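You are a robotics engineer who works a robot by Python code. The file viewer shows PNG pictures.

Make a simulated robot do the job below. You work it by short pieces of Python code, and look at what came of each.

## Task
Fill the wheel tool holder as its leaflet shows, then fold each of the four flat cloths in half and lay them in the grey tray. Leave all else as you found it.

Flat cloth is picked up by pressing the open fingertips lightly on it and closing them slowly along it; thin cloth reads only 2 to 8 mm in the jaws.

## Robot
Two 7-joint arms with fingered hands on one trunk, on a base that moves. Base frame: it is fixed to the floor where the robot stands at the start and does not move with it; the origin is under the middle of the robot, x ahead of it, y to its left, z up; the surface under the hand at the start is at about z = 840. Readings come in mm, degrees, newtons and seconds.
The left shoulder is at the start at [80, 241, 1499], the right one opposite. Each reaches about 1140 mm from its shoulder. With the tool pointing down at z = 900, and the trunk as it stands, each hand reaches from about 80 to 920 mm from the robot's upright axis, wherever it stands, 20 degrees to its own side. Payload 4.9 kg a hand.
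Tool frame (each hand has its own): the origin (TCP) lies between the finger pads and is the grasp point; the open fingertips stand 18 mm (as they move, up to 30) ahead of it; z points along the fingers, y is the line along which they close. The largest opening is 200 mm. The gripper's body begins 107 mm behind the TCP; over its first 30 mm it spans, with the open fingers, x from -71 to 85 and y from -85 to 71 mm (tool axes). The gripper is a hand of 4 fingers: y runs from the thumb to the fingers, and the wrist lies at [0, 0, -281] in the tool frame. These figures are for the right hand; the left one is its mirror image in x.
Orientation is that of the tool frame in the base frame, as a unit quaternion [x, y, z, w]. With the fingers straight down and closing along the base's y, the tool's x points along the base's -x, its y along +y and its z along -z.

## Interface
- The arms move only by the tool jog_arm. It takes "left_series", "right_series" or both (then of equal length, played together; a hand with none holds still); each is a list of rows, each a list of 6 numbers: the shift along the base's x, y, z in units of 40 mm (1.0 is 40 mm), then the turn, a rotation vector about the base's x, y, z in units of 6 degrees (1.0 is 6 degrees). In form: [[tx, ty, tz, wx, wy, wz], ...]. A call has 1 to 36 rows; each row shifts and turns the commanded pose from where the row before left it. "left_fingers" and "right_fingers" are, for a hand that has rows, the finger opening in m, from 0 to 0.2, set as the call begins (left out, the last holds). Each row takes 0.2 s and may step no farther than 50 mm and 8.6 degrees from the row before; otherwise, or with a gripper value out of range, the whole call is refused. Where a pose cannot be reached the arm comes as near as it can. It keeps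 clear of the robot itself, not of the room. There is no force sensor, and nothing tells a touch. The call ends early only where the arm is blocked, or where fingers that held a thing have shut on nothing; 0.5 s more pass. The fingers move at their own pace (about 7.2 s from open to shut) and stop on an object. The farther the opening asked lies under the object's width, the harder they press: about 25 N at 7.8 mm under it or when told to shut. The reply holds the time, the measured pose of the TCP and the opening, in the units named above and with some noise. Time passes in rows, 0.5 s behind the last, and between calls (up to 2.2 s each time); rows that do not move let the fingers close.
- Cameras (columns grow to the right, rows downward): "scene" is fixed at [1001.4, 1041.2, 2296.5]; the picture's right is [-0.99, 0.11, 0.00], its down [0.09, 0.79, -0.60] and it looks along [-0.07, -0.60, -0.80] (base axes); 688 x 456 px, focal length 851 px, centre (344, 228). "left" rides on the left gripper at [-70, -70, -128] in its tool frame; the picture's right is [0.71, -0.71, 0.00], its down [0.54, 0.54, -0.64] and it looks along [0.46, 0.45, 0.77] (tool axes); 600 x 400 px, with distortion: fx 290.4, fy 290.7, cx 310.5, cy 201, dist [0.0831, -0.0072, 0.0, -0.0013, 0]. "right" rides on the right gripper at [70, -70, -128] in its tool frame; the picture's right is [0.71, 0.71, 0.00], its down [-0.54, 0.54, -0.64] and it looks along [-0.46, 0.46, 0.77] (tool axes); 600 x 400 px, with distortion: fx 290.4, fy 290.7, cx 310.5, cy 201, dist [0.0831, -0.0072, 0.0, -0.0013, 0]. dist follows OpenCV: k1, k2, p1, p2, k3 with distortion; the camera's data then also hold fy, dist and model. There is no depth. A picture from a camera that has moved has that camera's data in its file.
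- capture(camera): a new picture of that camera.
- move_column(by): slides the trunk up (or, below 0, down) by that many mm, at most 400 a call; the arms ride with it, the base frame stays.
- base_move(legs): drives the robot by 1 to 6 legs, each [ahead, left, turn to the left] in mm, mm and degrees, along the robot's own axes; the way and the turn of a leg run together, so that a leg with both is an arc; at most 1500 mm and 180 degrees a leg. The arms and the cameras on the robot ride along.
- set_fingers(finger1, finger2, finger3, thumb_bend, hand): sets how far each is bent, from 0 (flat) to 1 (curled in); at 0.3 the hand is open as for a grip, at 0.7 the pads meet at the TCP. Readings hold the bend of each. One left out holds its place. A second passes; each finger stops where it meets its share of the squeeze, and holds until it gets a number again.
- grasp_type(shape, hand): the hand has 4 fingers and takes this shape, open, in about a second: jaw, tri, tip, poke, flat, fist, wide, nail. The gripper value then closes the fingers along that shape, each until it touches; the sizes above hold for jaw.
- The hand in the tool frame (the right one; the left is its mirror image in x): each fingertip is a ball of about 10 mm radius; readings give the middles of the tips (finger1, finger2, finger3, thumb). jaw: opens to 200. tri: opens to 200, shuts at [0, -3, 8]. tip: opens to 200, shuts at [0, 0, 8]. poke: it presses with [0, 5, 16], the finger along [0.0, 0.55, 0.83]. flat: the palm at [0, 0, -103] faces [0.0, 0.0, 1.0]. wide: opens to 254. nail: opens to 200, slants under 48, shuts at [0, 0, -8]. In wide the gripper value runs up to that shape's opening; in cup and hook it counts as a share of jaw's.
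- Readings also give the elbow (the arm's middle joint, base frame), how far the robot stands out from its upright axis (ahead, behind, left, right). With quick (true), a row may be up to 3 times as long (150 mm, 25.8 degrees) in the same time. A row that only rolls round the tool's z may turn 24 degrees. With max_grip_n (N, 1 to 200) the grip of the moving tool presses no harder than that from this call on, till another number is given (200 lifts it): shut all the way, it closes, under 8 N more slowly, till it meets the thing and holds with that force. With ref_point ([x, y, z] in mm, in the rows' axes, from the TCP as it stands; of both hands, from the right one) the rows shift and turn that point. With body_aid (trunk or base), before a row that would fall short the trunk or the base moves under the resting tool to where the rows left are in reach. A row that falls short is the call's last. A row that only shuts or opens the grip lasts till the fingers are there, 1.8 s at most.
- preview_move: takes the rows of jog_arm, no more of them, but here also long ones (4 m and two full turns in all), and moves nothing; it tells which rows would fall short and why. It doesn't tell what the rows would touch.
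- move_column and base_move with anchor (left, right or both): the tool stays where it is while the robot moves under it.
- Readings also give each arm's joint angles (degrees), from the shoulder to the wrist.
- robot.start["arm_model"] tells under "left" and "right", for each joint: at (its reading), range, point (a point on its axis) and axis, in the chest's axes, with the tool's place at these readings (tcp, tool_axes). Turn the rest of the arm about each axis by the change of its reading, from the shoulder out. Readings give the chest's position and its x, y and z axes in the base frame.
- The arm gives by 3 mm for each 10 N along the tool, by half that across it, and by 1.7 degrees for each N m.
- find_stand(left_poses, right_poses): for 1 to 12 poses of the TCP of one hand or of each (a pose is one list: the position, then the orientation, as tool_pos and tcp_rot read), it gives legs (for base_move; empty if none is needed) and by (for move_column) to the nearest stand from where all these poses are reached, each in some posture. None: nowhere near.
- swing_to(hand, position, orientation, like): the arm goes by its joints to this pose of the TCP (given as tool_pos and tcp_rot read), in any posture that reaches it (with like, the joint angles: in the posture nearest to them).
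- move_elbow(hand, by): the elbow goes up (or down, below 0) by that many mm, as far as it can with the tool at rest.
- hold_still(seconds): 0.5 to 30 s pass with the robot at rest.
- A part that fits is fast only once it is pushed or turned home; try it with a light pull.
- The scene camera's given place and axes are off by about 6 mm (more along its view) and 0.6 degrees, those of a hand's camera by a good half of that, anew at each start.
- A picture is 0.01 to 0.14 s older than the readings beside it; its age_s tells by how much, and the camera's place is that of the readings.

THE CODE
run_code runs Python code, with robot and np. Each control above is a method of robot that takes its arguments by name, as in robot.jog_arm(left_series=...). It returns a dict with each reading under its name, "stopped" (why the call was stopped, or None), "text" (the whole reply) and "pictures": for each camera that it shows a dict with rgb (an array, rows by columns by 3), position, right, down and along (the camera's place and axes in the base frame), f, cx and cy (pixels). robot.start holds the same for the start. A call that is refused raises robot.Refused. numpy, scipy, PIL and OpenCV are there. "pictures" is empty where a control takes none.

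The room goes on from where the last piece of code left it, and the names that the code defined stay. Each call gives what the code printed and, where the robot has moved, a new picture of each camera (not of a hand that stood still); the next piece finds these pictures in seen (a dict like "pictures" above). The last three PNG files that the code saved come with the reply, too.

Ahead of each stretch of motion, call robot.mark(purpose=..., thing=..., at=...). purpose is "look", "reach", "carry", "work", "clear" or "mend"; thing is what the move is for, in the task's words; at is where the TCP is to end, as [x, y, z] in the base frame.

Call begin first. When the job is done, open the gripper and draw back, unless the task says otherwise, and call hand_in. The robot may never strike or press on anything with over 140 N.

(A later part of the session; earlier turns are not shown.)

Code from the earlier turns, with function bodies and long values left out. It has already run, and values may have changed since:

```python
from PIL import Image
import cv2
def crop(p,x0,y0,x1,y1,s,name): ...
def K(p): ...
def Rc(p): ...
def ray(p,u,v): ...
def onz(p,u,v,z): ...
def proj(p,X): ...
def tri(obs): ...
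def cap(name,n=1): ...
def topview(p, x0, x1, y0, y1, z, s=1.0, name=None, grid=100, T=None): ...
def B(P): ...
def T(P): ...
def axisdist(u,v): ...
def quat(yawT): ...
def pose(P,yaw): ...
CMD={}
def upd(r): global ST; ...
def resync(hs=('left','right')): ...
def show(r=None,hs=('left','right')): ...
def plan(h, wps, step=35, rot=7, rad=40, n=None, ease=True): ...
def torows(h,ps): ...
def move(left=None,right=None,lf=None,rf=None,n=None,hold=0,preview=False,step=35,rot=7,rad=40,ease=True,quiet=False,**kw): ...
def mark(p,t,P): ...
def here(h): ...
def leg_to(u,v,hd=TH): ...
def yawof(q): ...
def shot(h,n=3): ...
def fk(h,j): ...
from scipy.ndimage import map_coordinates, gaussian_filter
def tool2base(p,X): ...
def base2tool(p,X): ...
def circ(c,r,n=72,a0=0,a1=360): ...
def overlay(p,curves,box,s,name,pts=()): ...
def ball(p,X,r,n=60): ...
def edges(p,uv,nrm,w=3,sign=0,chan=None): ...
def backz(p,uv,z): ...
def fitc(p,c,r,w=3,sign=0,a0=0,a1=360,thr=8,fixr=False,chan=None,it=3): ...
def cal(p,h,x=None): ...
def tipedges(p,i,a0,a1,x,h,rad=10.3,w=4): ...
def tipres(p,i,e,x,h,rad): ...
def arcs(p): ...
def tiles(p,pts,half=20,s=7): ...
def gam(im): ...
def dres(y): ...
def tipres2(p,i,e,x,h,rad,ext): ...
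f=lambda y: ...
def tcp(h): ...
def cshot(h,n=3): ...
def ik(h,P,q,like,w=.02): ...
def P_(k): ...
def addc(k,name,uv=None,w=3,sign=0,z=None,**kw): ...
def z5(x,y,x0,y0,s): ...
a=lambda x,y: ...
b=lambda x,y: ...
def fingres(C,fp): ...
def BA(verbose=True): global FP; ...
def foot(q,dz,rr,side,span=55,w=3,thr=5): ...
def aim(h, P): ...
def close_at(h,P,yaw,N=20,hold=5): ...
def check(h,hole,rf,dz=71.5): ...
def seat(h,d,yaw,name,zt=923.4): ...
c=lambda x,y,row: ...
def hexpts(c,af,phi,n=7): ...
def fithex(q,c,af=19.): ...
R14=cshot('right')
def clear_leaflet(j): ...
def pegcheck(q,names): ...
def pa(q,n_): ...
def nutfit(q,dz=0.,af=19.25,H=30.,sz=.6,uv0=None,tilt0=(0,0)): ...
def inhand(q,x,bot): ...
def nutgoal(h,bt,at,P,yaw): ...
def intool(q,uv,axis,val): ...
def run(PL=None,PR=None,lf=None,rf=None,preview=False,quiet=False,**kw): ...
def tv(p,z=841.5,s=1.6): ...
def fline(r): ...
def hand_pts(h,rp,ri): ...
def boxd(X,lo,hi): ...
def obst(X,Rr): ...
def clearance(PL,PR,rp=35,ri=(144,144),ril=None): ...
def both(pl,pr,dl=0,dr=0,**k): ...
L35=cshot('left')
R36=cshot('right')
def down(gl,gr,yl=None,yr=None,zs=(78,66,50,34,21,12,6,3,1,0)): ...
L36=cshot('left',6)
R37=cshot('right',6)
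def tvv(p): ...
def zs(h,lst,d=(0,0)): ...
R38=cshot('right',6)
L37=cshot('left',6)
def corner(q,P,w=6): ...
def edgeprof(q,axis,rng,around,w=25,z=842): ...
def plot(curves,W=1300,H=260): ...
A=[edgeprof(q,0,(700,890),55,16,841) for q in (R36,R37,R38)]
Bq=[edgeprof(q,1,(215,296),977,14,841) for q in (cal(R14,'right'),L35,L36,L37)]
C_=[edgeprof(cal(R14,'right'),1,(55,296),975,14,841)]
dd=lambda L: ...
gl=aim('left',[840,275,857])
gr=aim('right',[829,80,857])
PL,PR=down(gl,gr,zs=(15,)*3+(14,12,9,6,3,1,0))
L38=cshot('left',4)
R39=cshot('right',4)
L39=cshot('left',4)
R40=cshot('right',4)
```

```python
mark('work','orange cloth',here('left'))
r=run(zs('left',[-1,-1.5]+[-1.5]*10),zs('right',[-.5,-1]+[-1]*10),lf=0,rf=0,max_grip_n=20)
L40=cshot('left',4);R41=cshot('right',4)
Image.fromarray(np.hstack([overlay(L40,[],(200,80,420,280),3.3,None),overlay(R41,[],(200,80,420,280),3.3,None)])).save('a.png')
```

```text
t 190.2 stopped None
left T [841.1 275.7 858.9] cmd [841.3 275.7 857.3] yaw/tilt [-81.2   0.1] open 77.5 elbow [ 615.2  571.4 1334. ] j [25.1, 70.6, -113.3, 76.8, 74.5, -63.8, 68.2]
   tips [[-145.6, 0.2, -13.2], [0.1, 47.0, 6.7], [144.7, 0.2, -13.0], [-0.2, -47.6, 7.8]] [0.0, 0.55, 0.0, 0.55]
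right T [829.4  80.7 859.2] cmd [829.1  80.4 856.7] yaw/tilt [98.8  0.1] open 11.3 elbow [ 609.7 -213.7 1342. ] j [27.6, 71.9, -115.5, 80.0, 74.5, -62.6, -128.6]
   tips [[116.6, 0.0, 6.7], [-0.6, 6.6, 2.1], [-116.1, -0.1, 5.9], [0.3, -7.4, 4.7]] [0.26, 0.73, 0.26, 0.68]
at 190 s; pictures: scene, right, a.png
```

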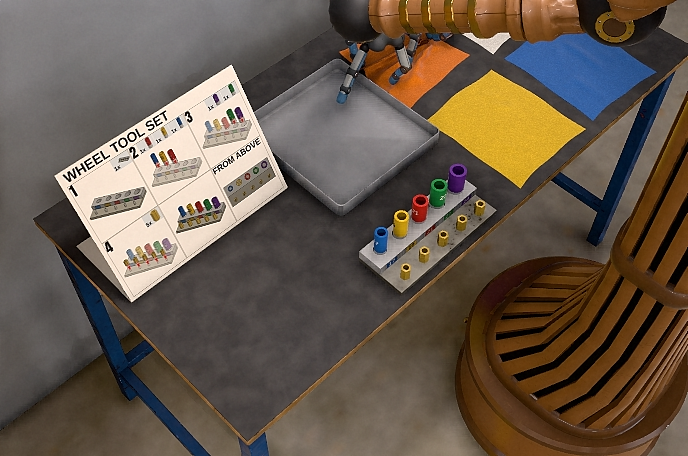

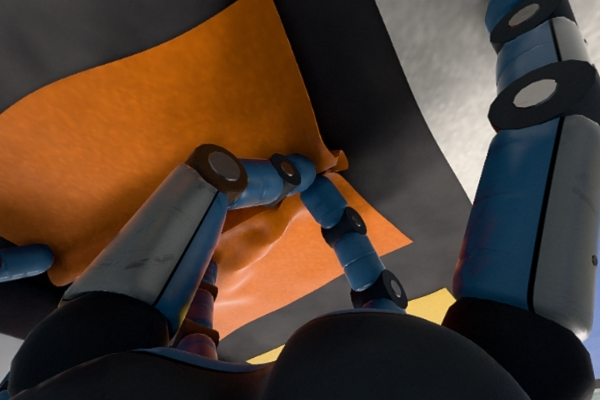

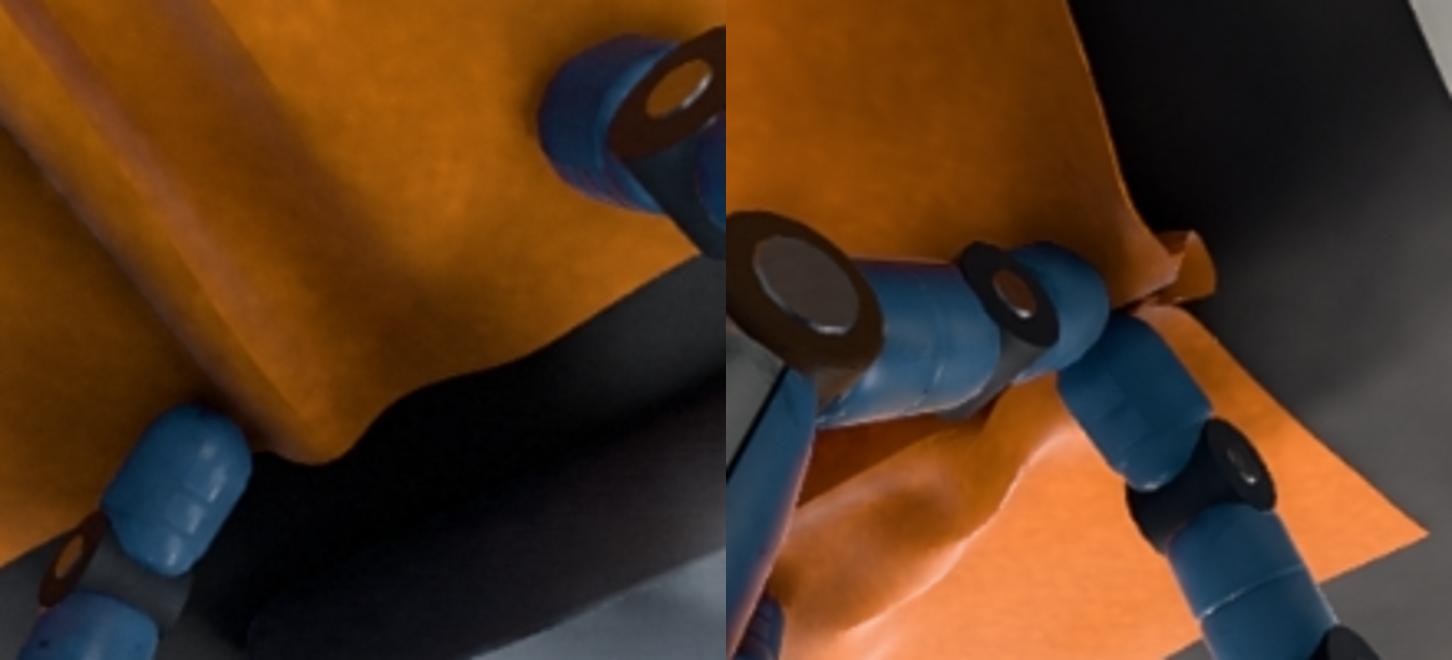

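```python
r=upd(robot.set_fingers(finger1=0,finger3=0,hand='right'));show(r,['right'])
r=upd(robot.set_fingers(finger2=.62,thumb_bend=.62,hand='left'));show(r,['left'])
L41=cshot('left',4);R42=cshot('right',4)
Image.fromarray(np.hstack([overlay(L41,[],(200,80,420,280),3.3,None),overlay(R42,[],(200,80,420,280),3.3,None)])).save('a.png')
```

```text
t 191.5 stopped None
right T [829.4  80.7 859.2] cmd [829.1  80.4 856.7] yaw/tilt [98.8  0.1] open 122.4 elbow [ 609.7 -213.7 1342. ] j [27.6, 71.9, -115.5, 80.0, 74.5, -62.6, -128.6]
   tips [[137.0, -0.3, -7.0], [-0.6, 6.6, 2.1], [-139.3, 0.8, -8.0], [0.3, -7.4, 4.7]] [0.12, 0.73, 0.1, 0.68]
t 192.8 stopped None
left T [842.6 276.1 859.9] cmd [841.3 275.7 857.3] yaw/tilt [-81.2   0.3] open 133.9 elbow [ 615.8  572.2 1335. ] j [25.1, 70.7, -113.3, 76.9, 74.2, -63.7, 68.5]
   tips [[-145.6, 0.2, -13.2], [-0.2, 39.6, 8.7], [144.7, 0.2, -13.0], [-0.2, -23.0, 4.7]] [0.0, 0.58, 0.0, 0.63]
at 193 s; pictures: scene, right, left, a.png
```

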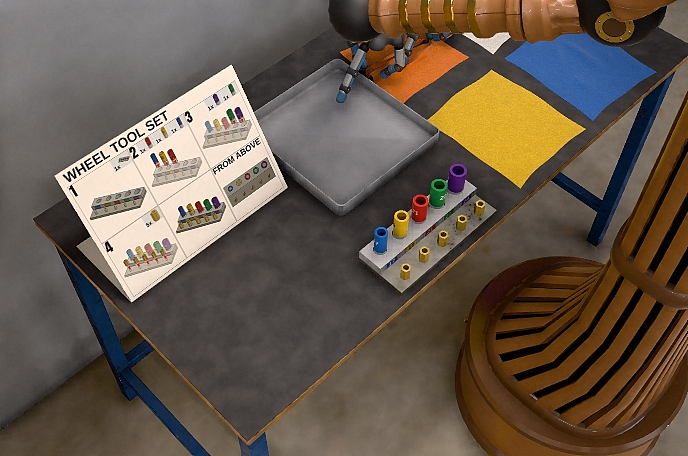

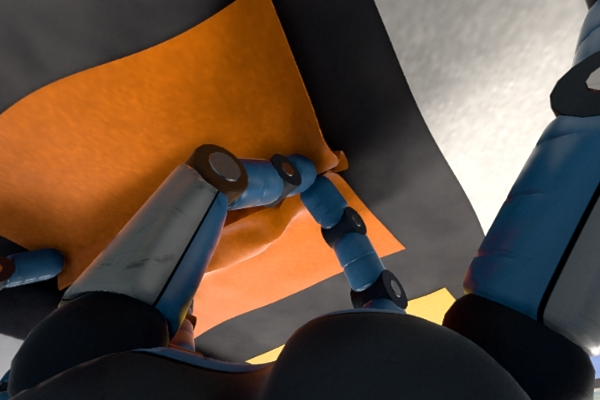

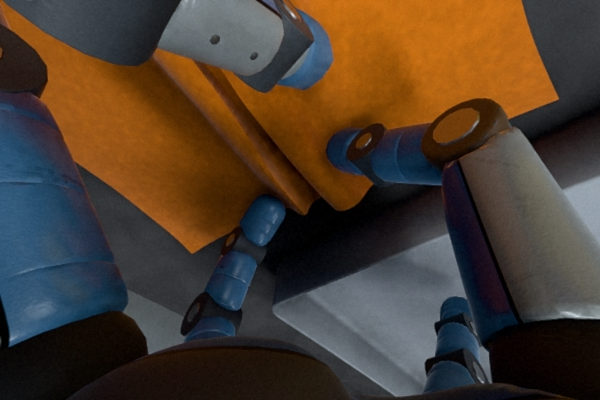

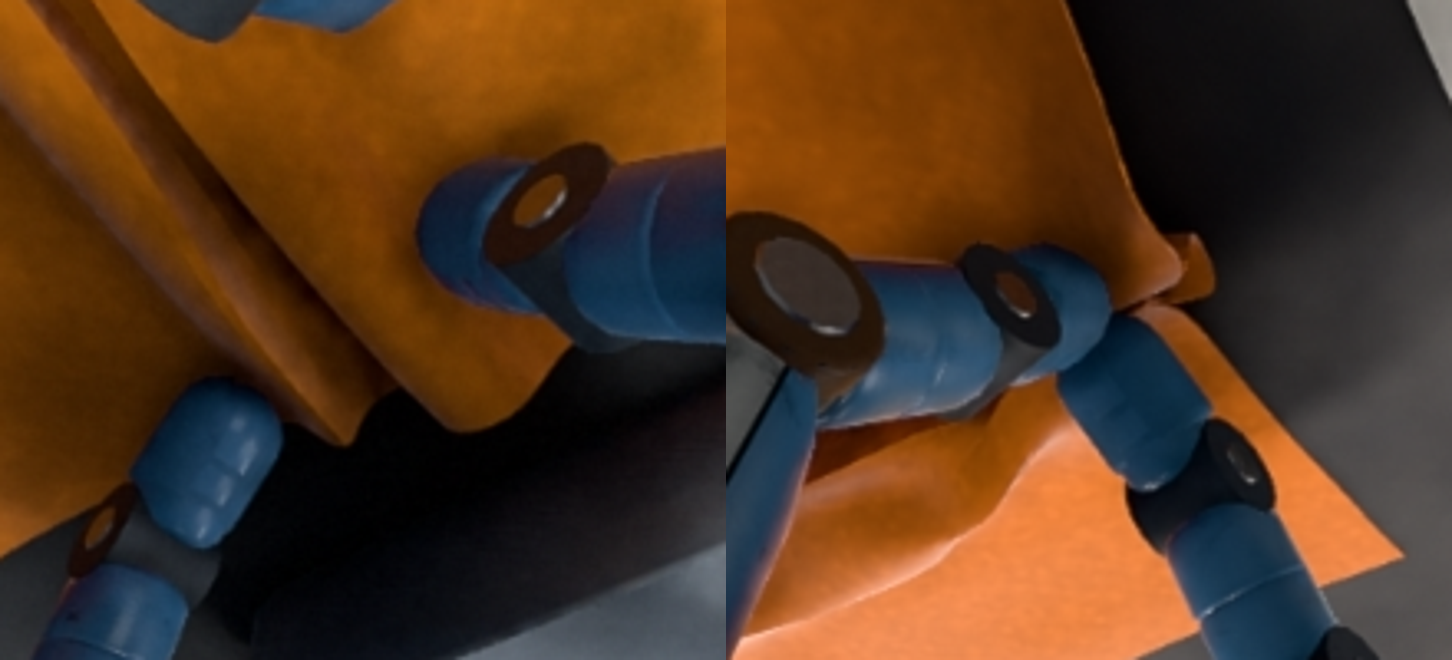

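```python
r=upd(robot.set_fingers(finger2=.74,thumb_bend=.70,hand='left'));show(r,['left'])
L42=cshot('left',4);R43=cshot('right',4)
Image.fromarray(np.hstack([overlay(L42,[],(200,80,420,280),3.3,None),overlay(R43,[],(200,80,420,280),3.3,None)])).save('a.png')
```

```text
t 193.8 stopped None
left T [843.9 276.6 860.9] cmd [841.3 275.7 857.3] yaw/tilt [-81.2   0.6] open 132.9 elbow [ 615.8  572.2 1335. ] j [25.2, 70.8, -113.3, 77.2, 73.8, -63.6, 68.8]
   tips [[-145.6, 0.2, -13.2], [0.1, 37.2, 9.6], [144.7, 0.2, -13.0], [-0.2, -10.1, 7.9]] [0.0, 0.59, 0.0, 0.7]
at 194 s; pictures: scene, a.png
```

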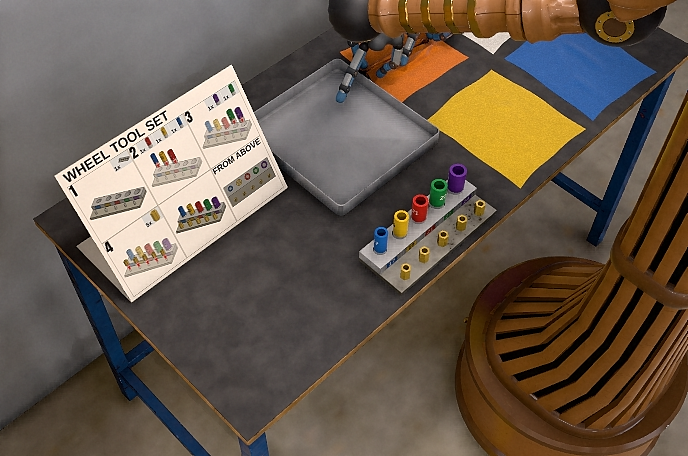

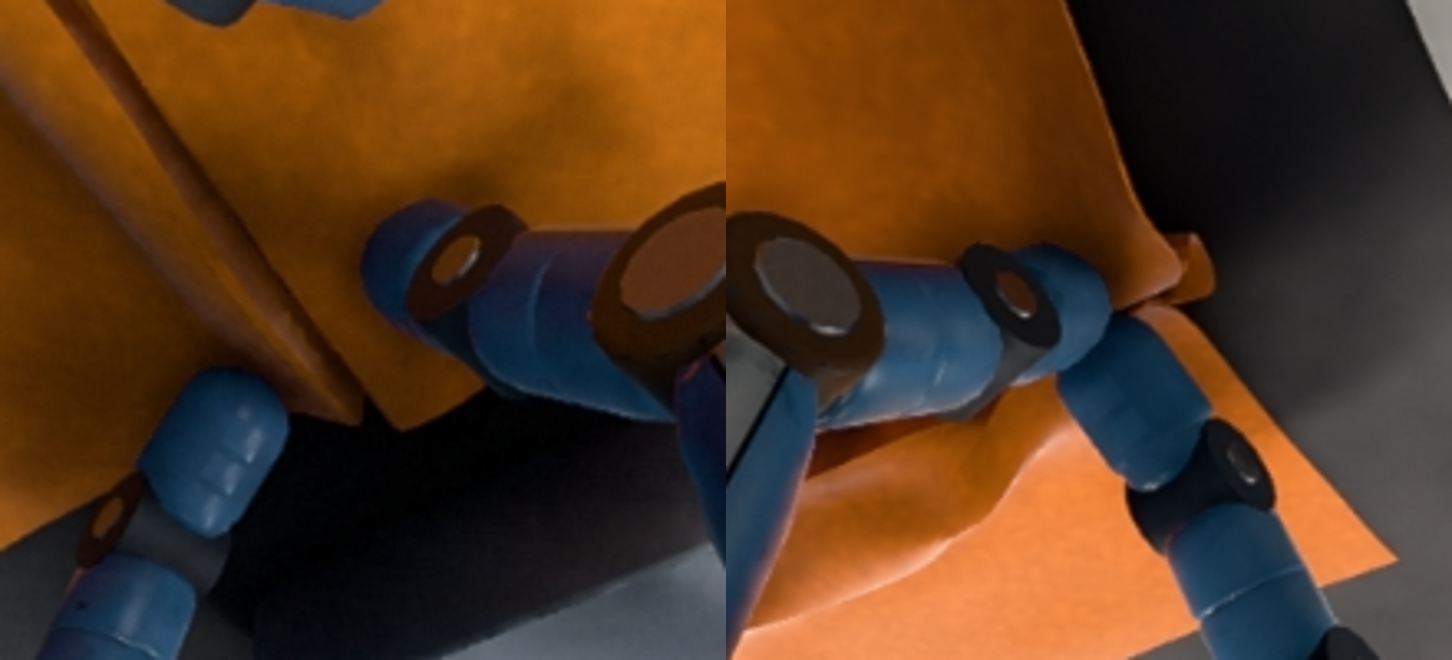

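```python
r=run(zs('left',[3]),None,max_grip_n=25,quiet=True)
r=upd(robot.set_fingers(finger2=.76,thumb_bend=.71,hand='left'));show(r,['left'])
L43=cshot('left',4);R44=cshot('right',4)
Image.fromarray(np.hstack([overlay(L43,[],(200,80,420,280),3.3,None),overlay(R44,[],(200,80,420,280),3.3,None)])).save('a.png')
```

```text
t 195.4 stopped None
left T [844.7 276.3 863.2] cmd [841.3 275.7 860.3] yaw/tilt [-81.2   0.6] open 132.7 elbow [ 615.6  573.6 1336. ] j [25.3, 70.9, -113.1, 77.3, 73.9, -63.8, 68.8]
   tips [[-145.6, 0.2, -13.2], [-0.5, 30.0, 12.1], [144.7, 0.2, -13.0], [-0.1, -7.5, 7.1]] [0.0, 0.61, 0.0, 0.71]
at 195 s; pictures: scene, a.png
```

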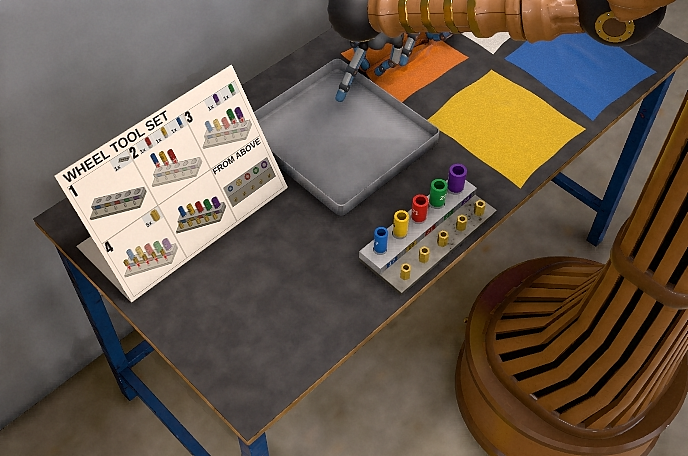

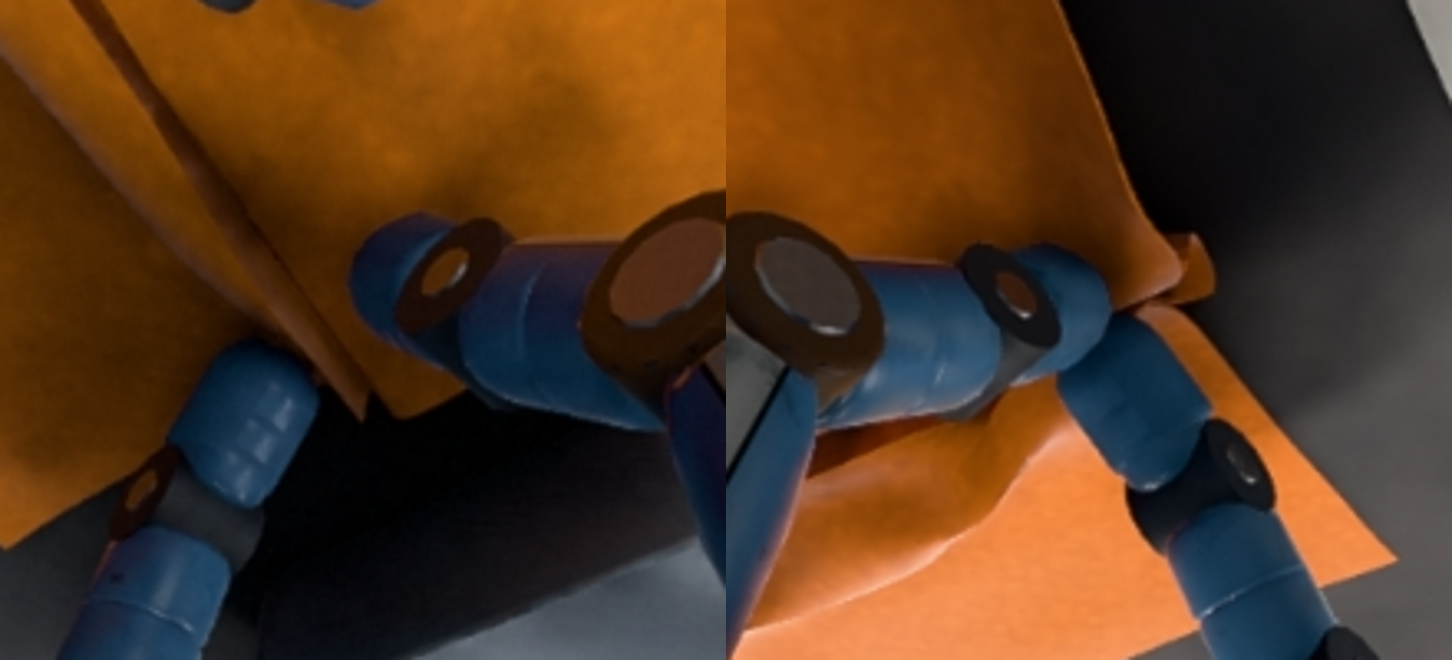

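```python
r=run(zs('left',[1.5,3,3,3,3,3]),None,lf=0,max_grip_n=20)
L44=cshot('left',4);R45=cshot('right',4)
Image.fromarray(np.hstack([overlay(L44,[],(200,80,420,280),3.3,None),overlay(R45,[],(200,80,420,280),3.3,None)])).save('a.png')
```

```text
t 197.1 stopped None
left T [841.4 276.1 863.3] cmd [841.3 275.7 863.3] yaw/tilt [-81.2   0.2] open 0.0 elbow [ 615.6  573.6 1336. ] j [25.3, 70.8, -113.0, 77.2, 74.7, -64.2, 68.2]
   tips [[-131.3, -0.3, -2.1], [0.0, 14.4, 10.1], [130.6, -0.5, -1.6], [0.8, -3.2, 10.5]] [0.15, 0.67, 0.16, 0.7]
at 197 s; pictures: scene, left, a.png
```

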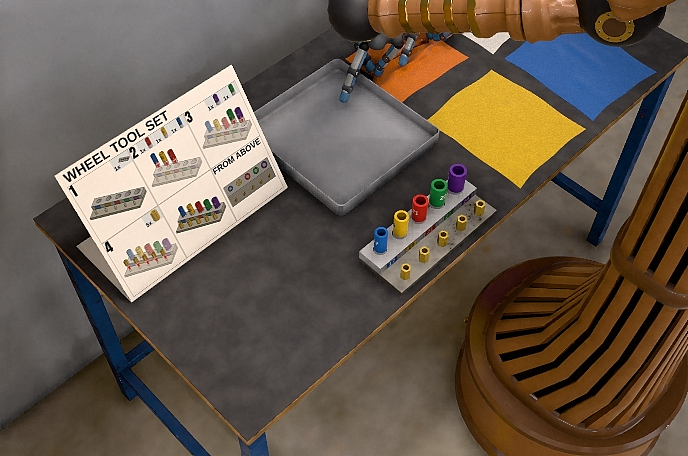

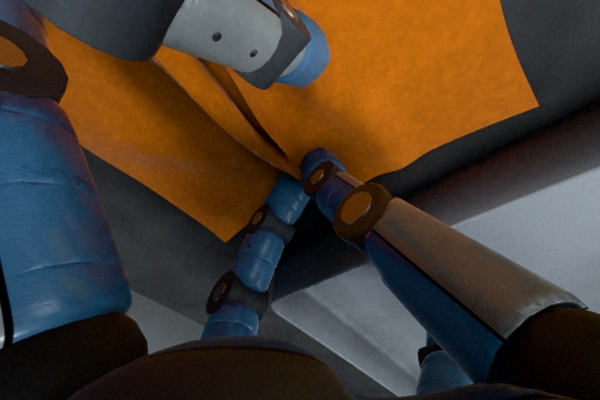

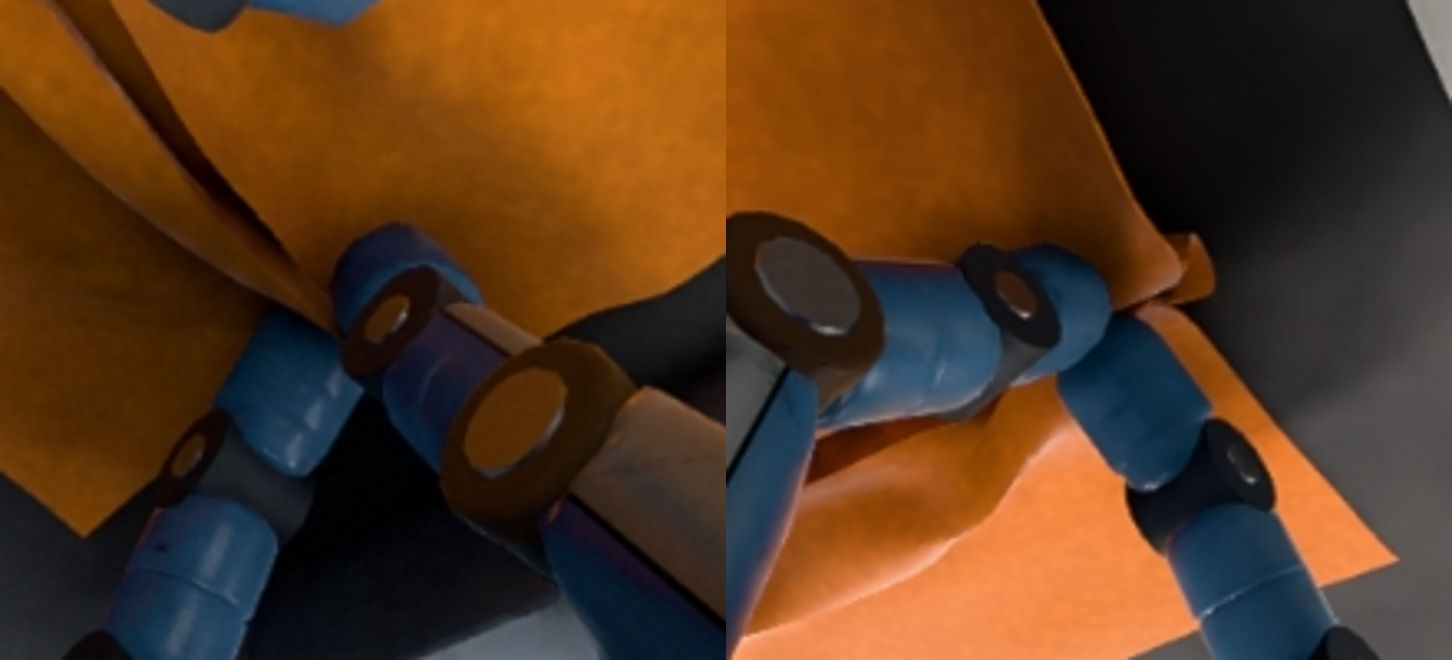

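```python
mark('work','orange cloth',here('left')+[0,0,35])
r=run(zs('left',[1,4,10,17,24,30,34]),zs('right',[4,9,16,24,31,37,41]))
L45=cshot('left',4);R46=cshot('right',4)
Image.fromarray(np.hstack([overlay(L45,[],(200,60,420,280),3.3,None),overlay(R46,[],(200,60,420,280),3.3,None)])).save('a.png')
```

```text
t 199.0 stopped None
left T [842.  276.5 896.8] cmd [841.3 275.7 897.3] yaw/tilt [-81.2   0.2] open 0.0 elbow [ 619.3  584.7 1356. ] j [26.5, 73.6, -112.2, 81.1, 75.8, -66.2, 69.7]
   tips [[-114.8, 0.8, 6.2], [0.0, 14.4, 10.1], [116.3, -0.4, 6.3], [0.8, -3.2, 10.5]] [0.27, 0.67, 0.26, 0.7]
right T [829.3  80.2 898.2] cmd [829.1  80.4 897.7] yaw/tilt [98.8  0. ] open 126.3 elbow [ 611.4 -227.7 1362.9] j [29.3, 74.5, -113.8, 84.6, 75.2, -65.5, -127.0]
   tips [[140.4, -0.1, -9.5], [-0.1, 6.6, 2.2], [-140.1, -0.5, -9.7], [0.3, -6.8, 4.7]] [0.0, 0.73, 0.0, 0.68]
at 199 s; pictures: scene, right, left, a.png
```

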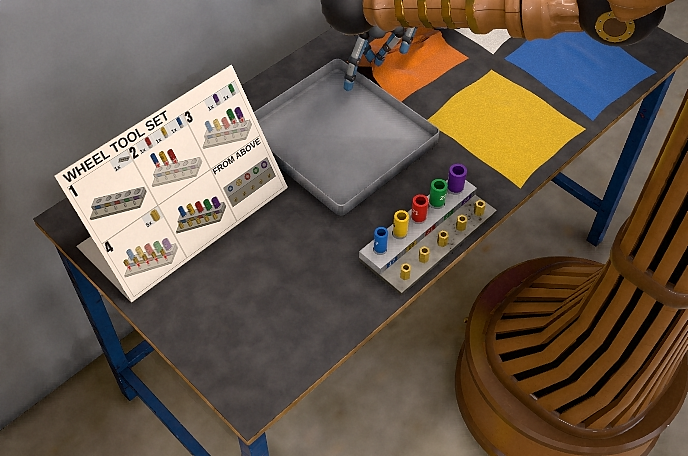

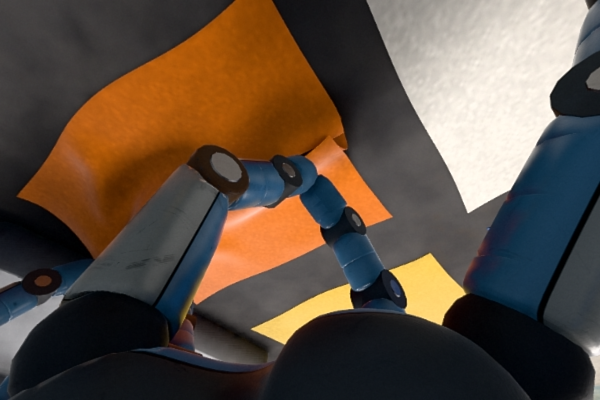

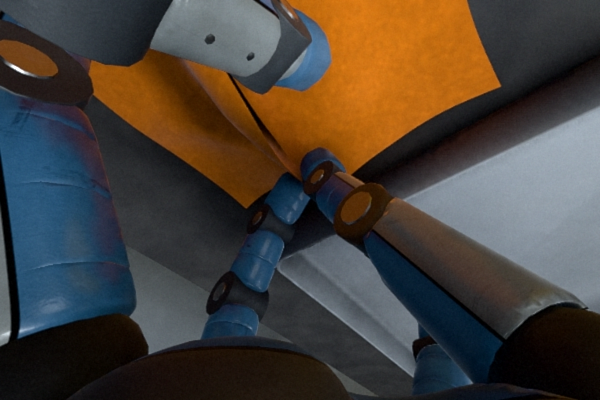

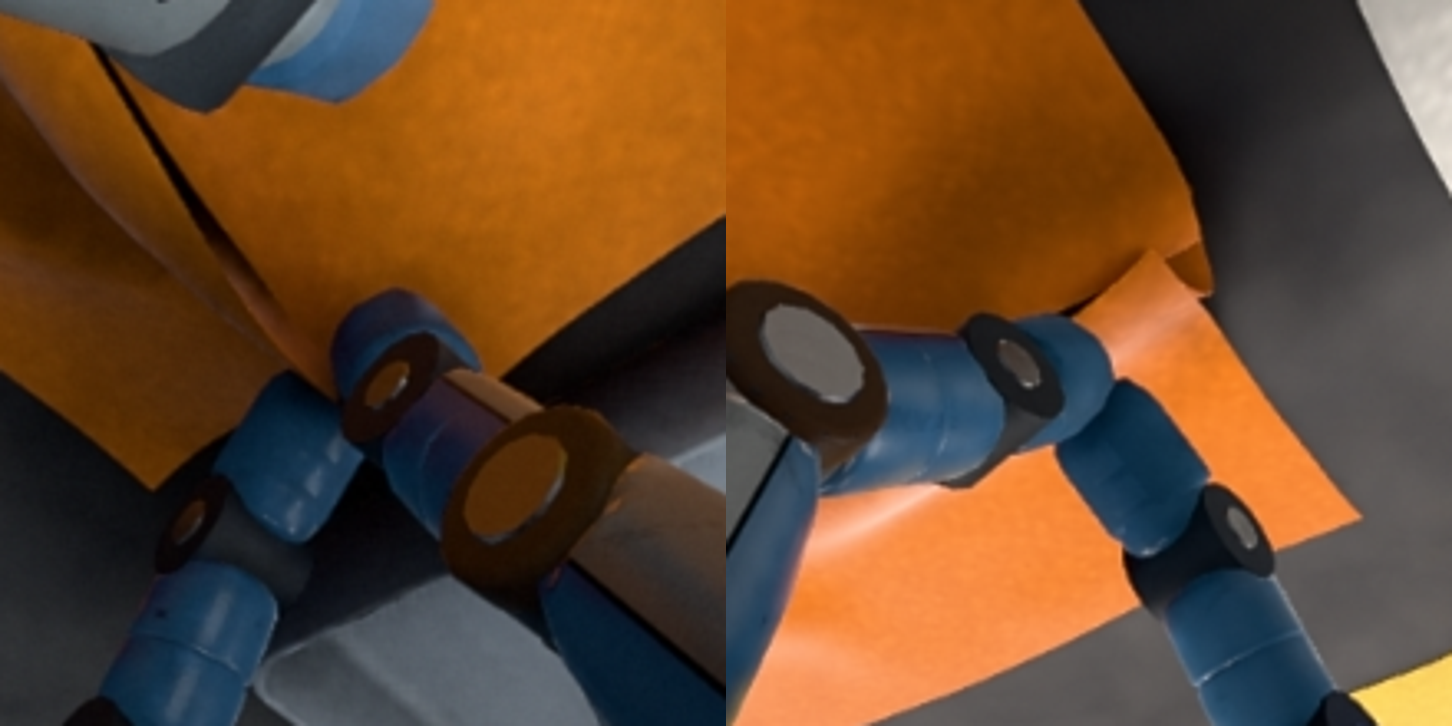

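```python
def pinchpt(q): return T(tool2base(q,(np.array(q['tips'][1])+q['tips'][3])/2))
pp=pinchpt(L45);cf=T(onz(L45,246.5,208,841.5));cn=T(onz(L45,501,87,841.5));print(pp,cf,cn,np.linalg.norm(cf-pp),np.linalg.norm(cn-pp))
print('L44',pinchpt(L44),T(onz(L44,225.5,242,841.5)),T(onz(L44,539,105,841.5)))
print('R46 near',T(onz(R46,392,217,841.5)),'far-left',T(onz(R46,17,197,841.5)))
for z in (845,855,865): print(z,T(onz(R46,328,136,z)),T(onz(R46,343.5,133,z)),T(onz(R46,347,149,z)))
sc5=cshot('scene',4)
crop(sc5,330,10,480,120,8,'a.png')
topview(R46,680,1000,0,340,842,3,'b.png',T=B,grid=50);
```

```text
[846.1 277.5 886.7] [924.3 298.2 841.5] [733.7 318.1 841.5] 92.63866518728555 127.76911707921806
L44 [845.6 276.9 853.3] [934.5 295.  841.5] [730.8 316.4 841.5]
R46 near [724.4  65.6 841.5] far-left [923.8 298.2 841.5]
845 [825.9  66.2 845. ] [821.3  56.1 845. ] [809.   60.8 845. ]
855 [830.4  63.6 855. ] [826.1  54.1 855. ] [814.5  58.6 855. ]
865 [835.   61.1 865. ] [830.9  52.1 865. ] [819.9  56.3 865. ]
at 199 s; pictures: a.png, b.png
```

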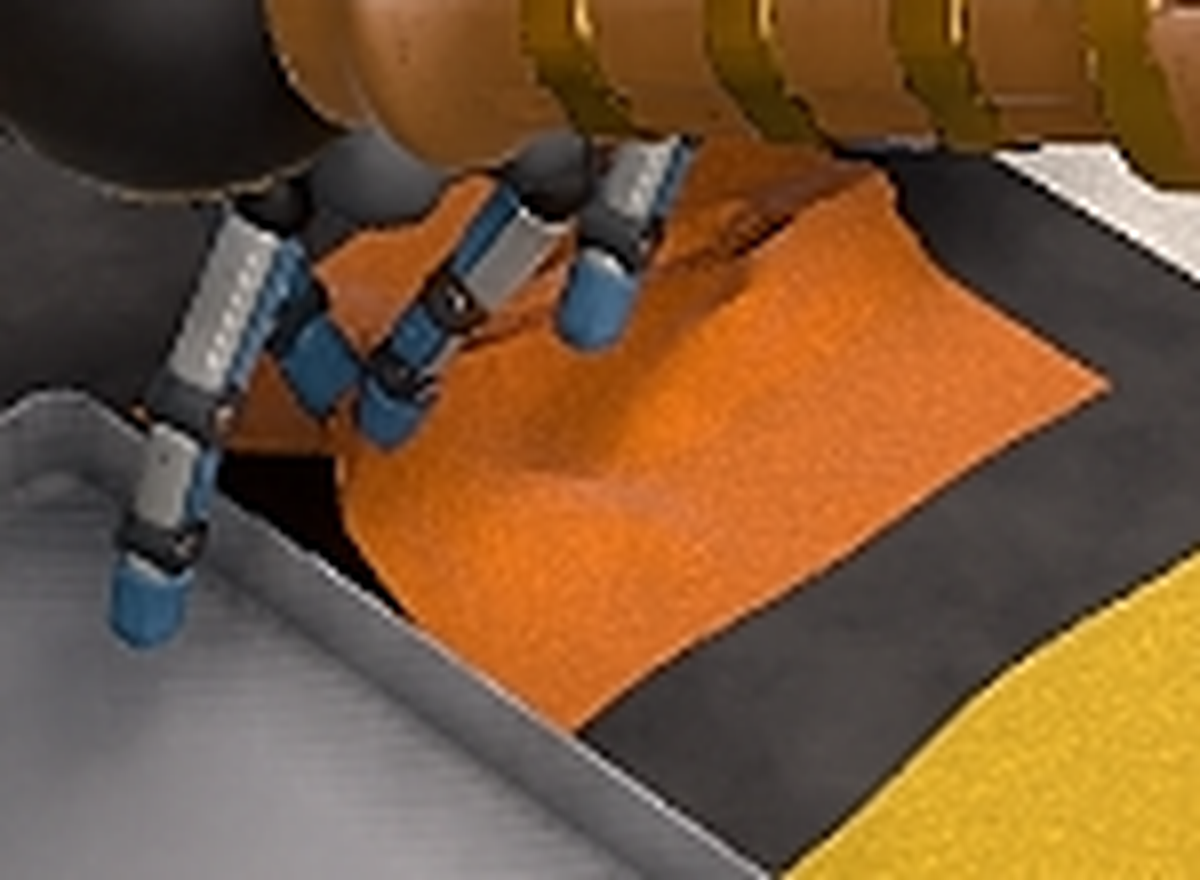

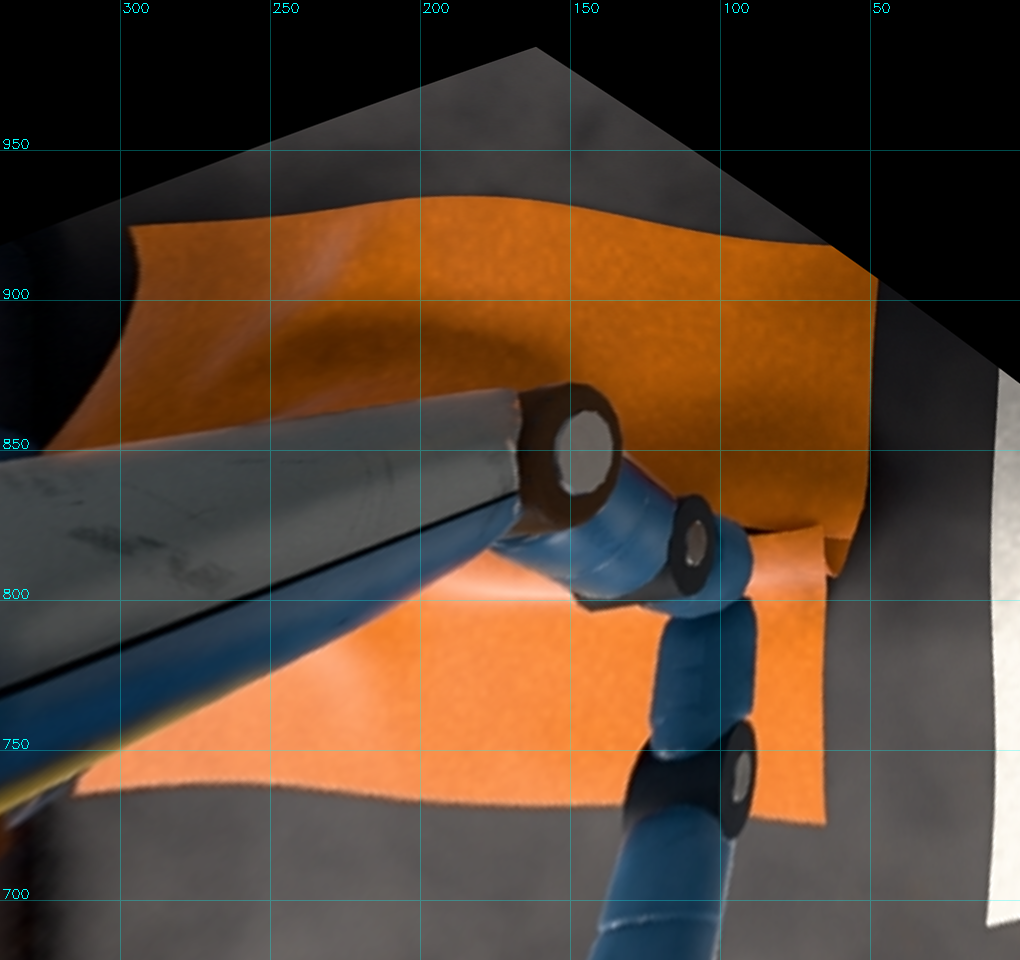

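```python
mark('mend','orange cloth',[840,270,868])
gl=aim('left',[840,272,868]);gr=aim('right',[824,96,880])
PL,PR=both([(gl,-81)],[(gr,99)],step=8);clearance(PL,PR,rp=45,ril=(116,116))
r=run(PL,PR,rf=72,quiet=True)
PL,PR=both([(gl+[-6,-3,0],-81)],[(gr+[0,0,-12],99)],step=4);r=run(PL+[PL[-1]]*6,PR+[PR[-1]]*6,lf=72)
L46=cshot('left',4);R47=cshot('right',4)
Image.fromarray(np.hstack([tvv(L46),tvv(R47)])).save('a.png')
```

```text
{'l_tray': (36, 5), 'hands': (11, 5)}
t 202.7 stopped None
left T [835.5 269.  868.1] cmd [834.6 268.5 868.3] yaw/tilt [-81.2   0.2] open 72.2 elbow [ 615.6  573.6 1337. ] j [25.3, 71.0, -112.7, 78.8, 74.0, -65.0, 69.8]
   tips [[-146.5, -0.2, -13.1], [0.5, 46.5, 8.4], [145.4, 0.0, -11.7], [0.6, -46.3, 7.7]] [0.0, 0.56, 0.0, 0.56]
right T [823.7  95.9 868. ] cmd [823.8  96.2 867.6] yaw/tilt [98.8  0.1] open 72.9 elbow [ 613.4 -208.9 1346. ] j [26.8, 72.4, -115.1, 81.7, 74.2, -63.6, -126.3]
   tips [[145.8, -0.3, -12.6], [-0.7, 46.3, 8.2], [-145.8, 0.4, -12.3], [-0.2, -45.8, 8.5]] [0.0, 0.56, 0.0, 0.55]
at 203 s; pictures: scene, right, left, a.png
```

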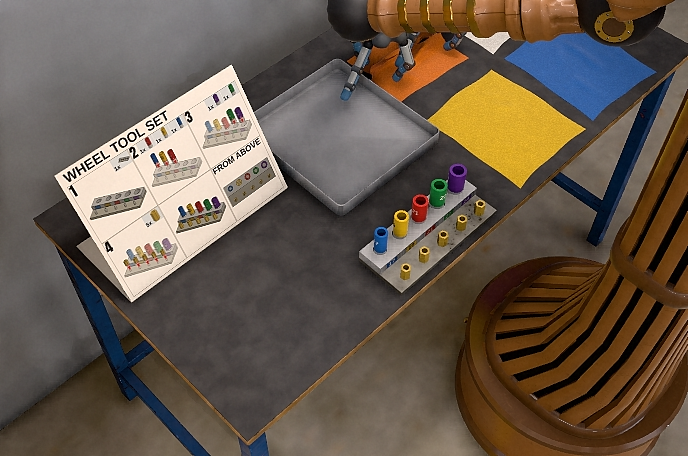

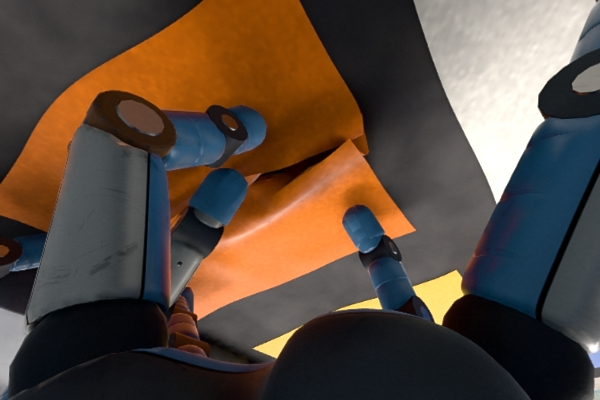

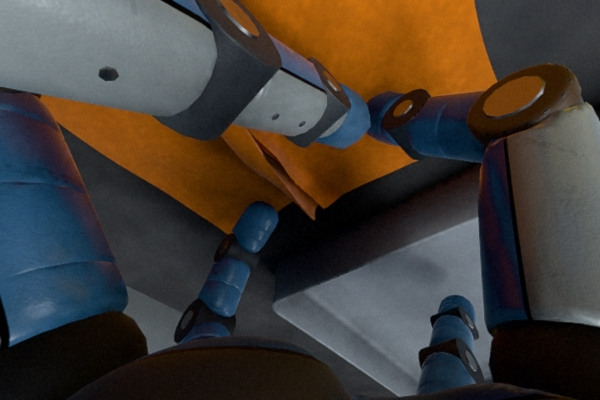

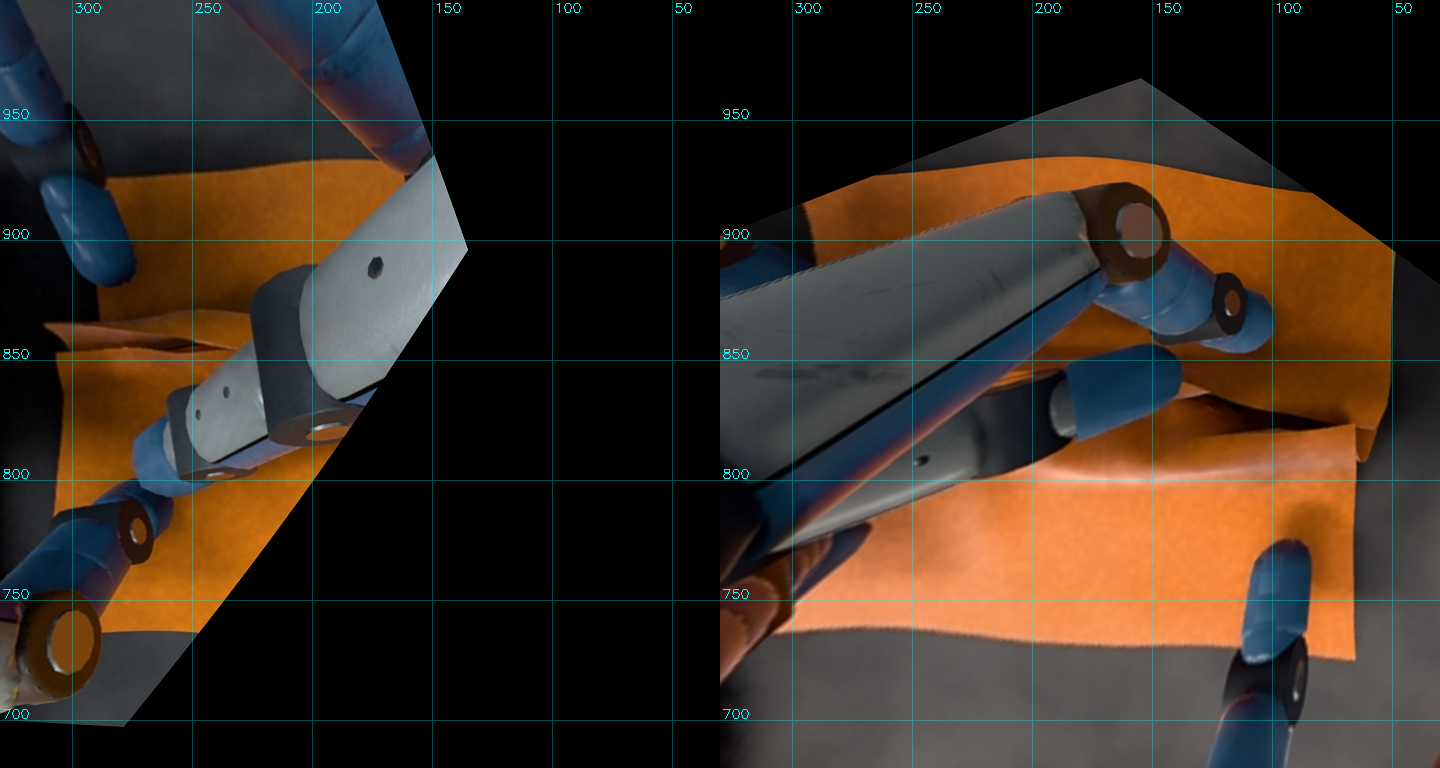

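```python
mark('mend','orange cloth',[835,269,858])
gl=aim('left',[834,269,857.8]);gr=aim('right',[824,96,857.6])
PL,PR=down(gl,gr,zs=(7,4,2,.5,0));r=run(PL,PR,quiet=True);print(tcp('left'),tcp('right'))
r=run([CMD['left']]*9,[CMD['right']]*9,lf=166,rf=166)
L47=cshot('left',4);R48=cshot('right',4)
Image.fromarray(np.hstack([tvv(L47),tvv(R48)])).save('a.png')
```

```text
[834.  269.1 860. ] [823.5  96.6 859.1]
t 207.2 stopped None
left T [835.5 269.2 859. ] cmd [834.3 269.  857.7] yaw/tilt [-81.2   0.1] open 121.7 elbow [ 615.4  570.  1334. ] j [24.9, 70.6, -113.5, 77.8, 73.8, -63.7, 69.8]
   tips [[-140.9, 0.3, -9.1], [0.2, 72.2, 7.7], [141.7, 0.1, -9.1], [-0.3, -69.7, 8.0]] [0.0, 0.45, 0.0, 0.46]
right T [823.7  96.3 859.1] cmd [823.9  96.3 857.3] yaw/tilt [98.8  0.3] open 145.1 elbow [ 612.1 -204.1 1340. ] j [26.4, 71.5, -115.1, 80.2, 74.0, -63.2, -127.0]
   tips [[141.3, 0.2, -9.9], [-0.5, 83.4, 7.7], [-140.6, -0.6, -9.0], [-0.3, -81.5, 8.7]] [0.0, 0.41, 0.0, 0.41]
at 207 s; pictures: scene, right, left, a.png
```

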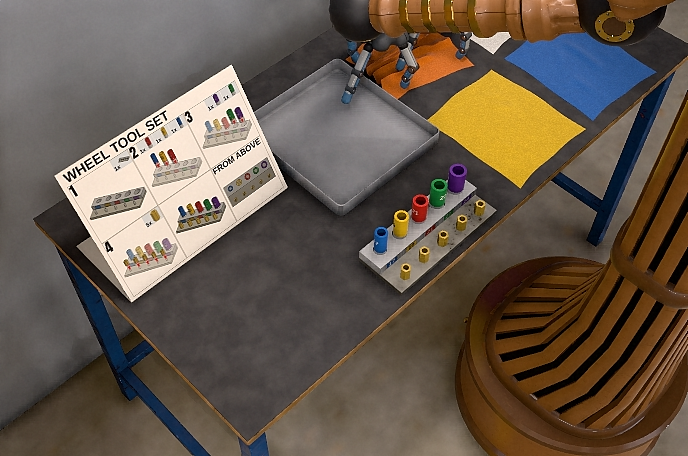

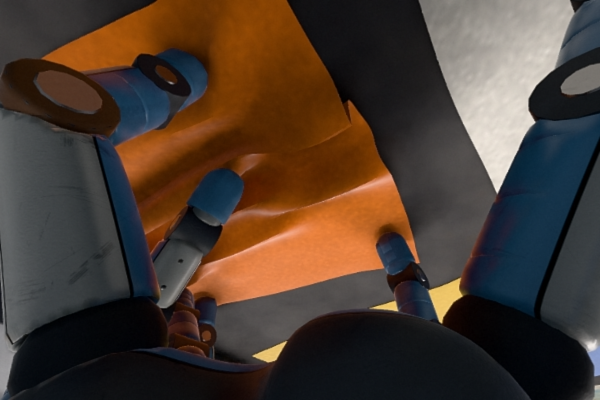

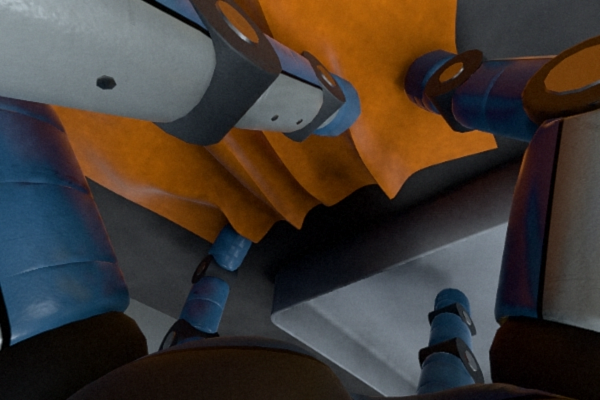

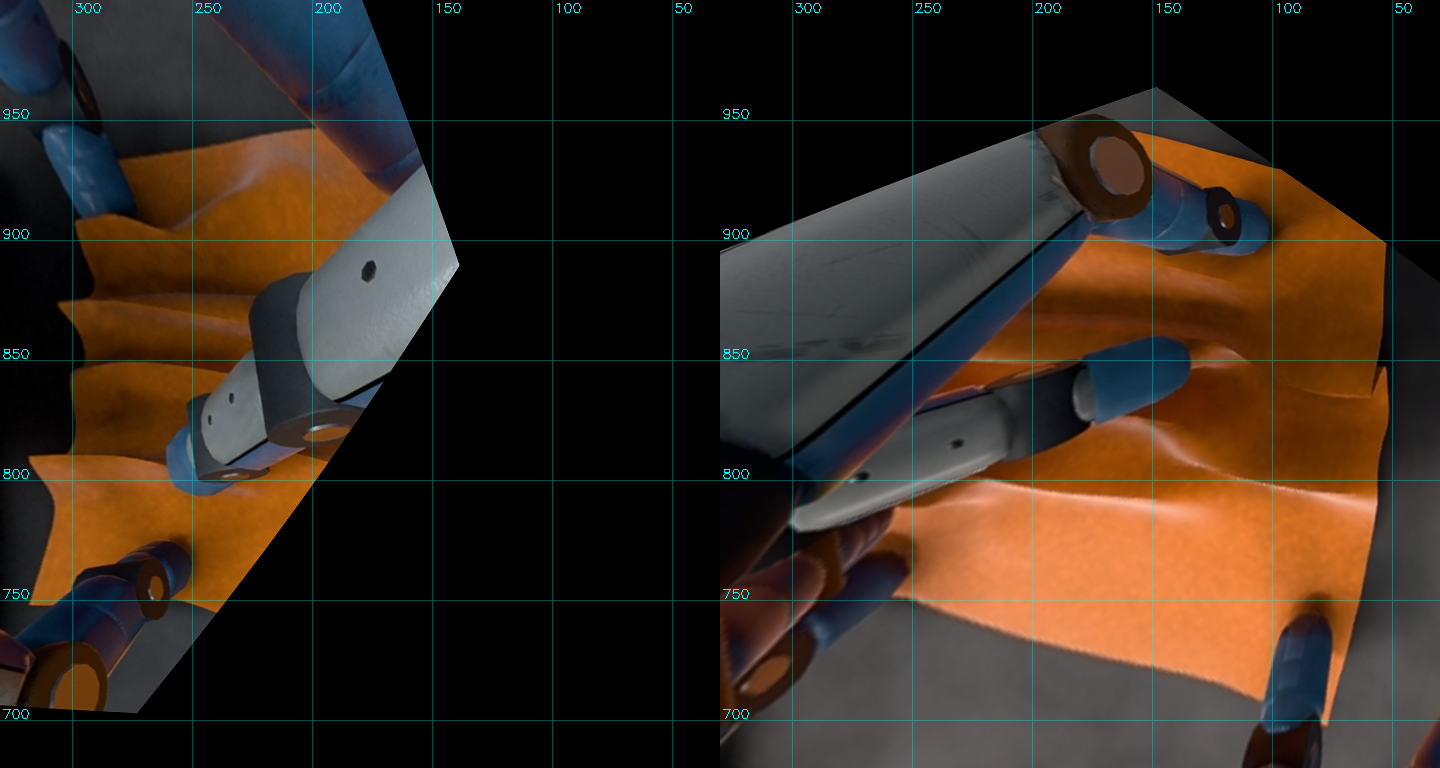

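```python
r=upd(robot.set_fingers(finger2=.27,thumb_bend=.27,hand='left'));show(r,['left'])
r=upd(robot.set_fingers(finger2=.30,thumb_bend=.30,hand='right'));show(r)
L48=cshot('left',4);R49=cshot('right',4)
Image.fromarray(np.hstack([tvv(L48),tvv(R49)])).save('a.png')
```

```text
t 208.5 stopped None
left T [835.1 269.4 859. ] cmd [834.3 269.  857.7] yaw/tilt [-81.1   0.3] open 153.2 elbow [ 616.1  569.4 1334. ] j [24.8, 70.5, -113.4, 77.5, 74.3, -64.0, 69.3]
   tips [[-140.9, 0.3, -9.1], [0.4, 91.6, 8.0], [141.9, 0.1, -10.3], [-0.2, -90.3, 10.3]] [0.0, 0.37, 0.0, 0.37]
t 209.8 stopped None
left T [834.6 269.4 858.1] cmd [834.3 269.  857.7] yaw/tilt [-81.1   0.1] open 164.7 elbow [ 615.4  570.  1333. ] j [24.8, 70.5, -113.5, 77.6, 73.9, -63.8, 69.7]
   tips [[-140.9, 0.3, -9.1], [-0.4, 106.4, 8.0], [141.9, 0.1, -10.3], [0.0, -110.8, 7.0]] [0.0, 0.32, 0.0, 0.31]
right T [824.4  96.1 861. ] cmd [823.9  96.3 857.3] yaw/tilt [98.7  0. ] open 157.1 elbow [ 612.3 -205.5 1341. ] j [26.5, 71.6, -115.1, 80.5, 73.8, -63.1, -126.8]
   tips [[144.3, -0.1, -11.0], [-0.3, 87.3, 9.8], [-142.8, -0.5, -11.0], [-0.4, -92.1, 11.7]] [0.0, 0.39, 0.0, 0.35]
at 210 s; pictures: scene, right, left, a.png
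```

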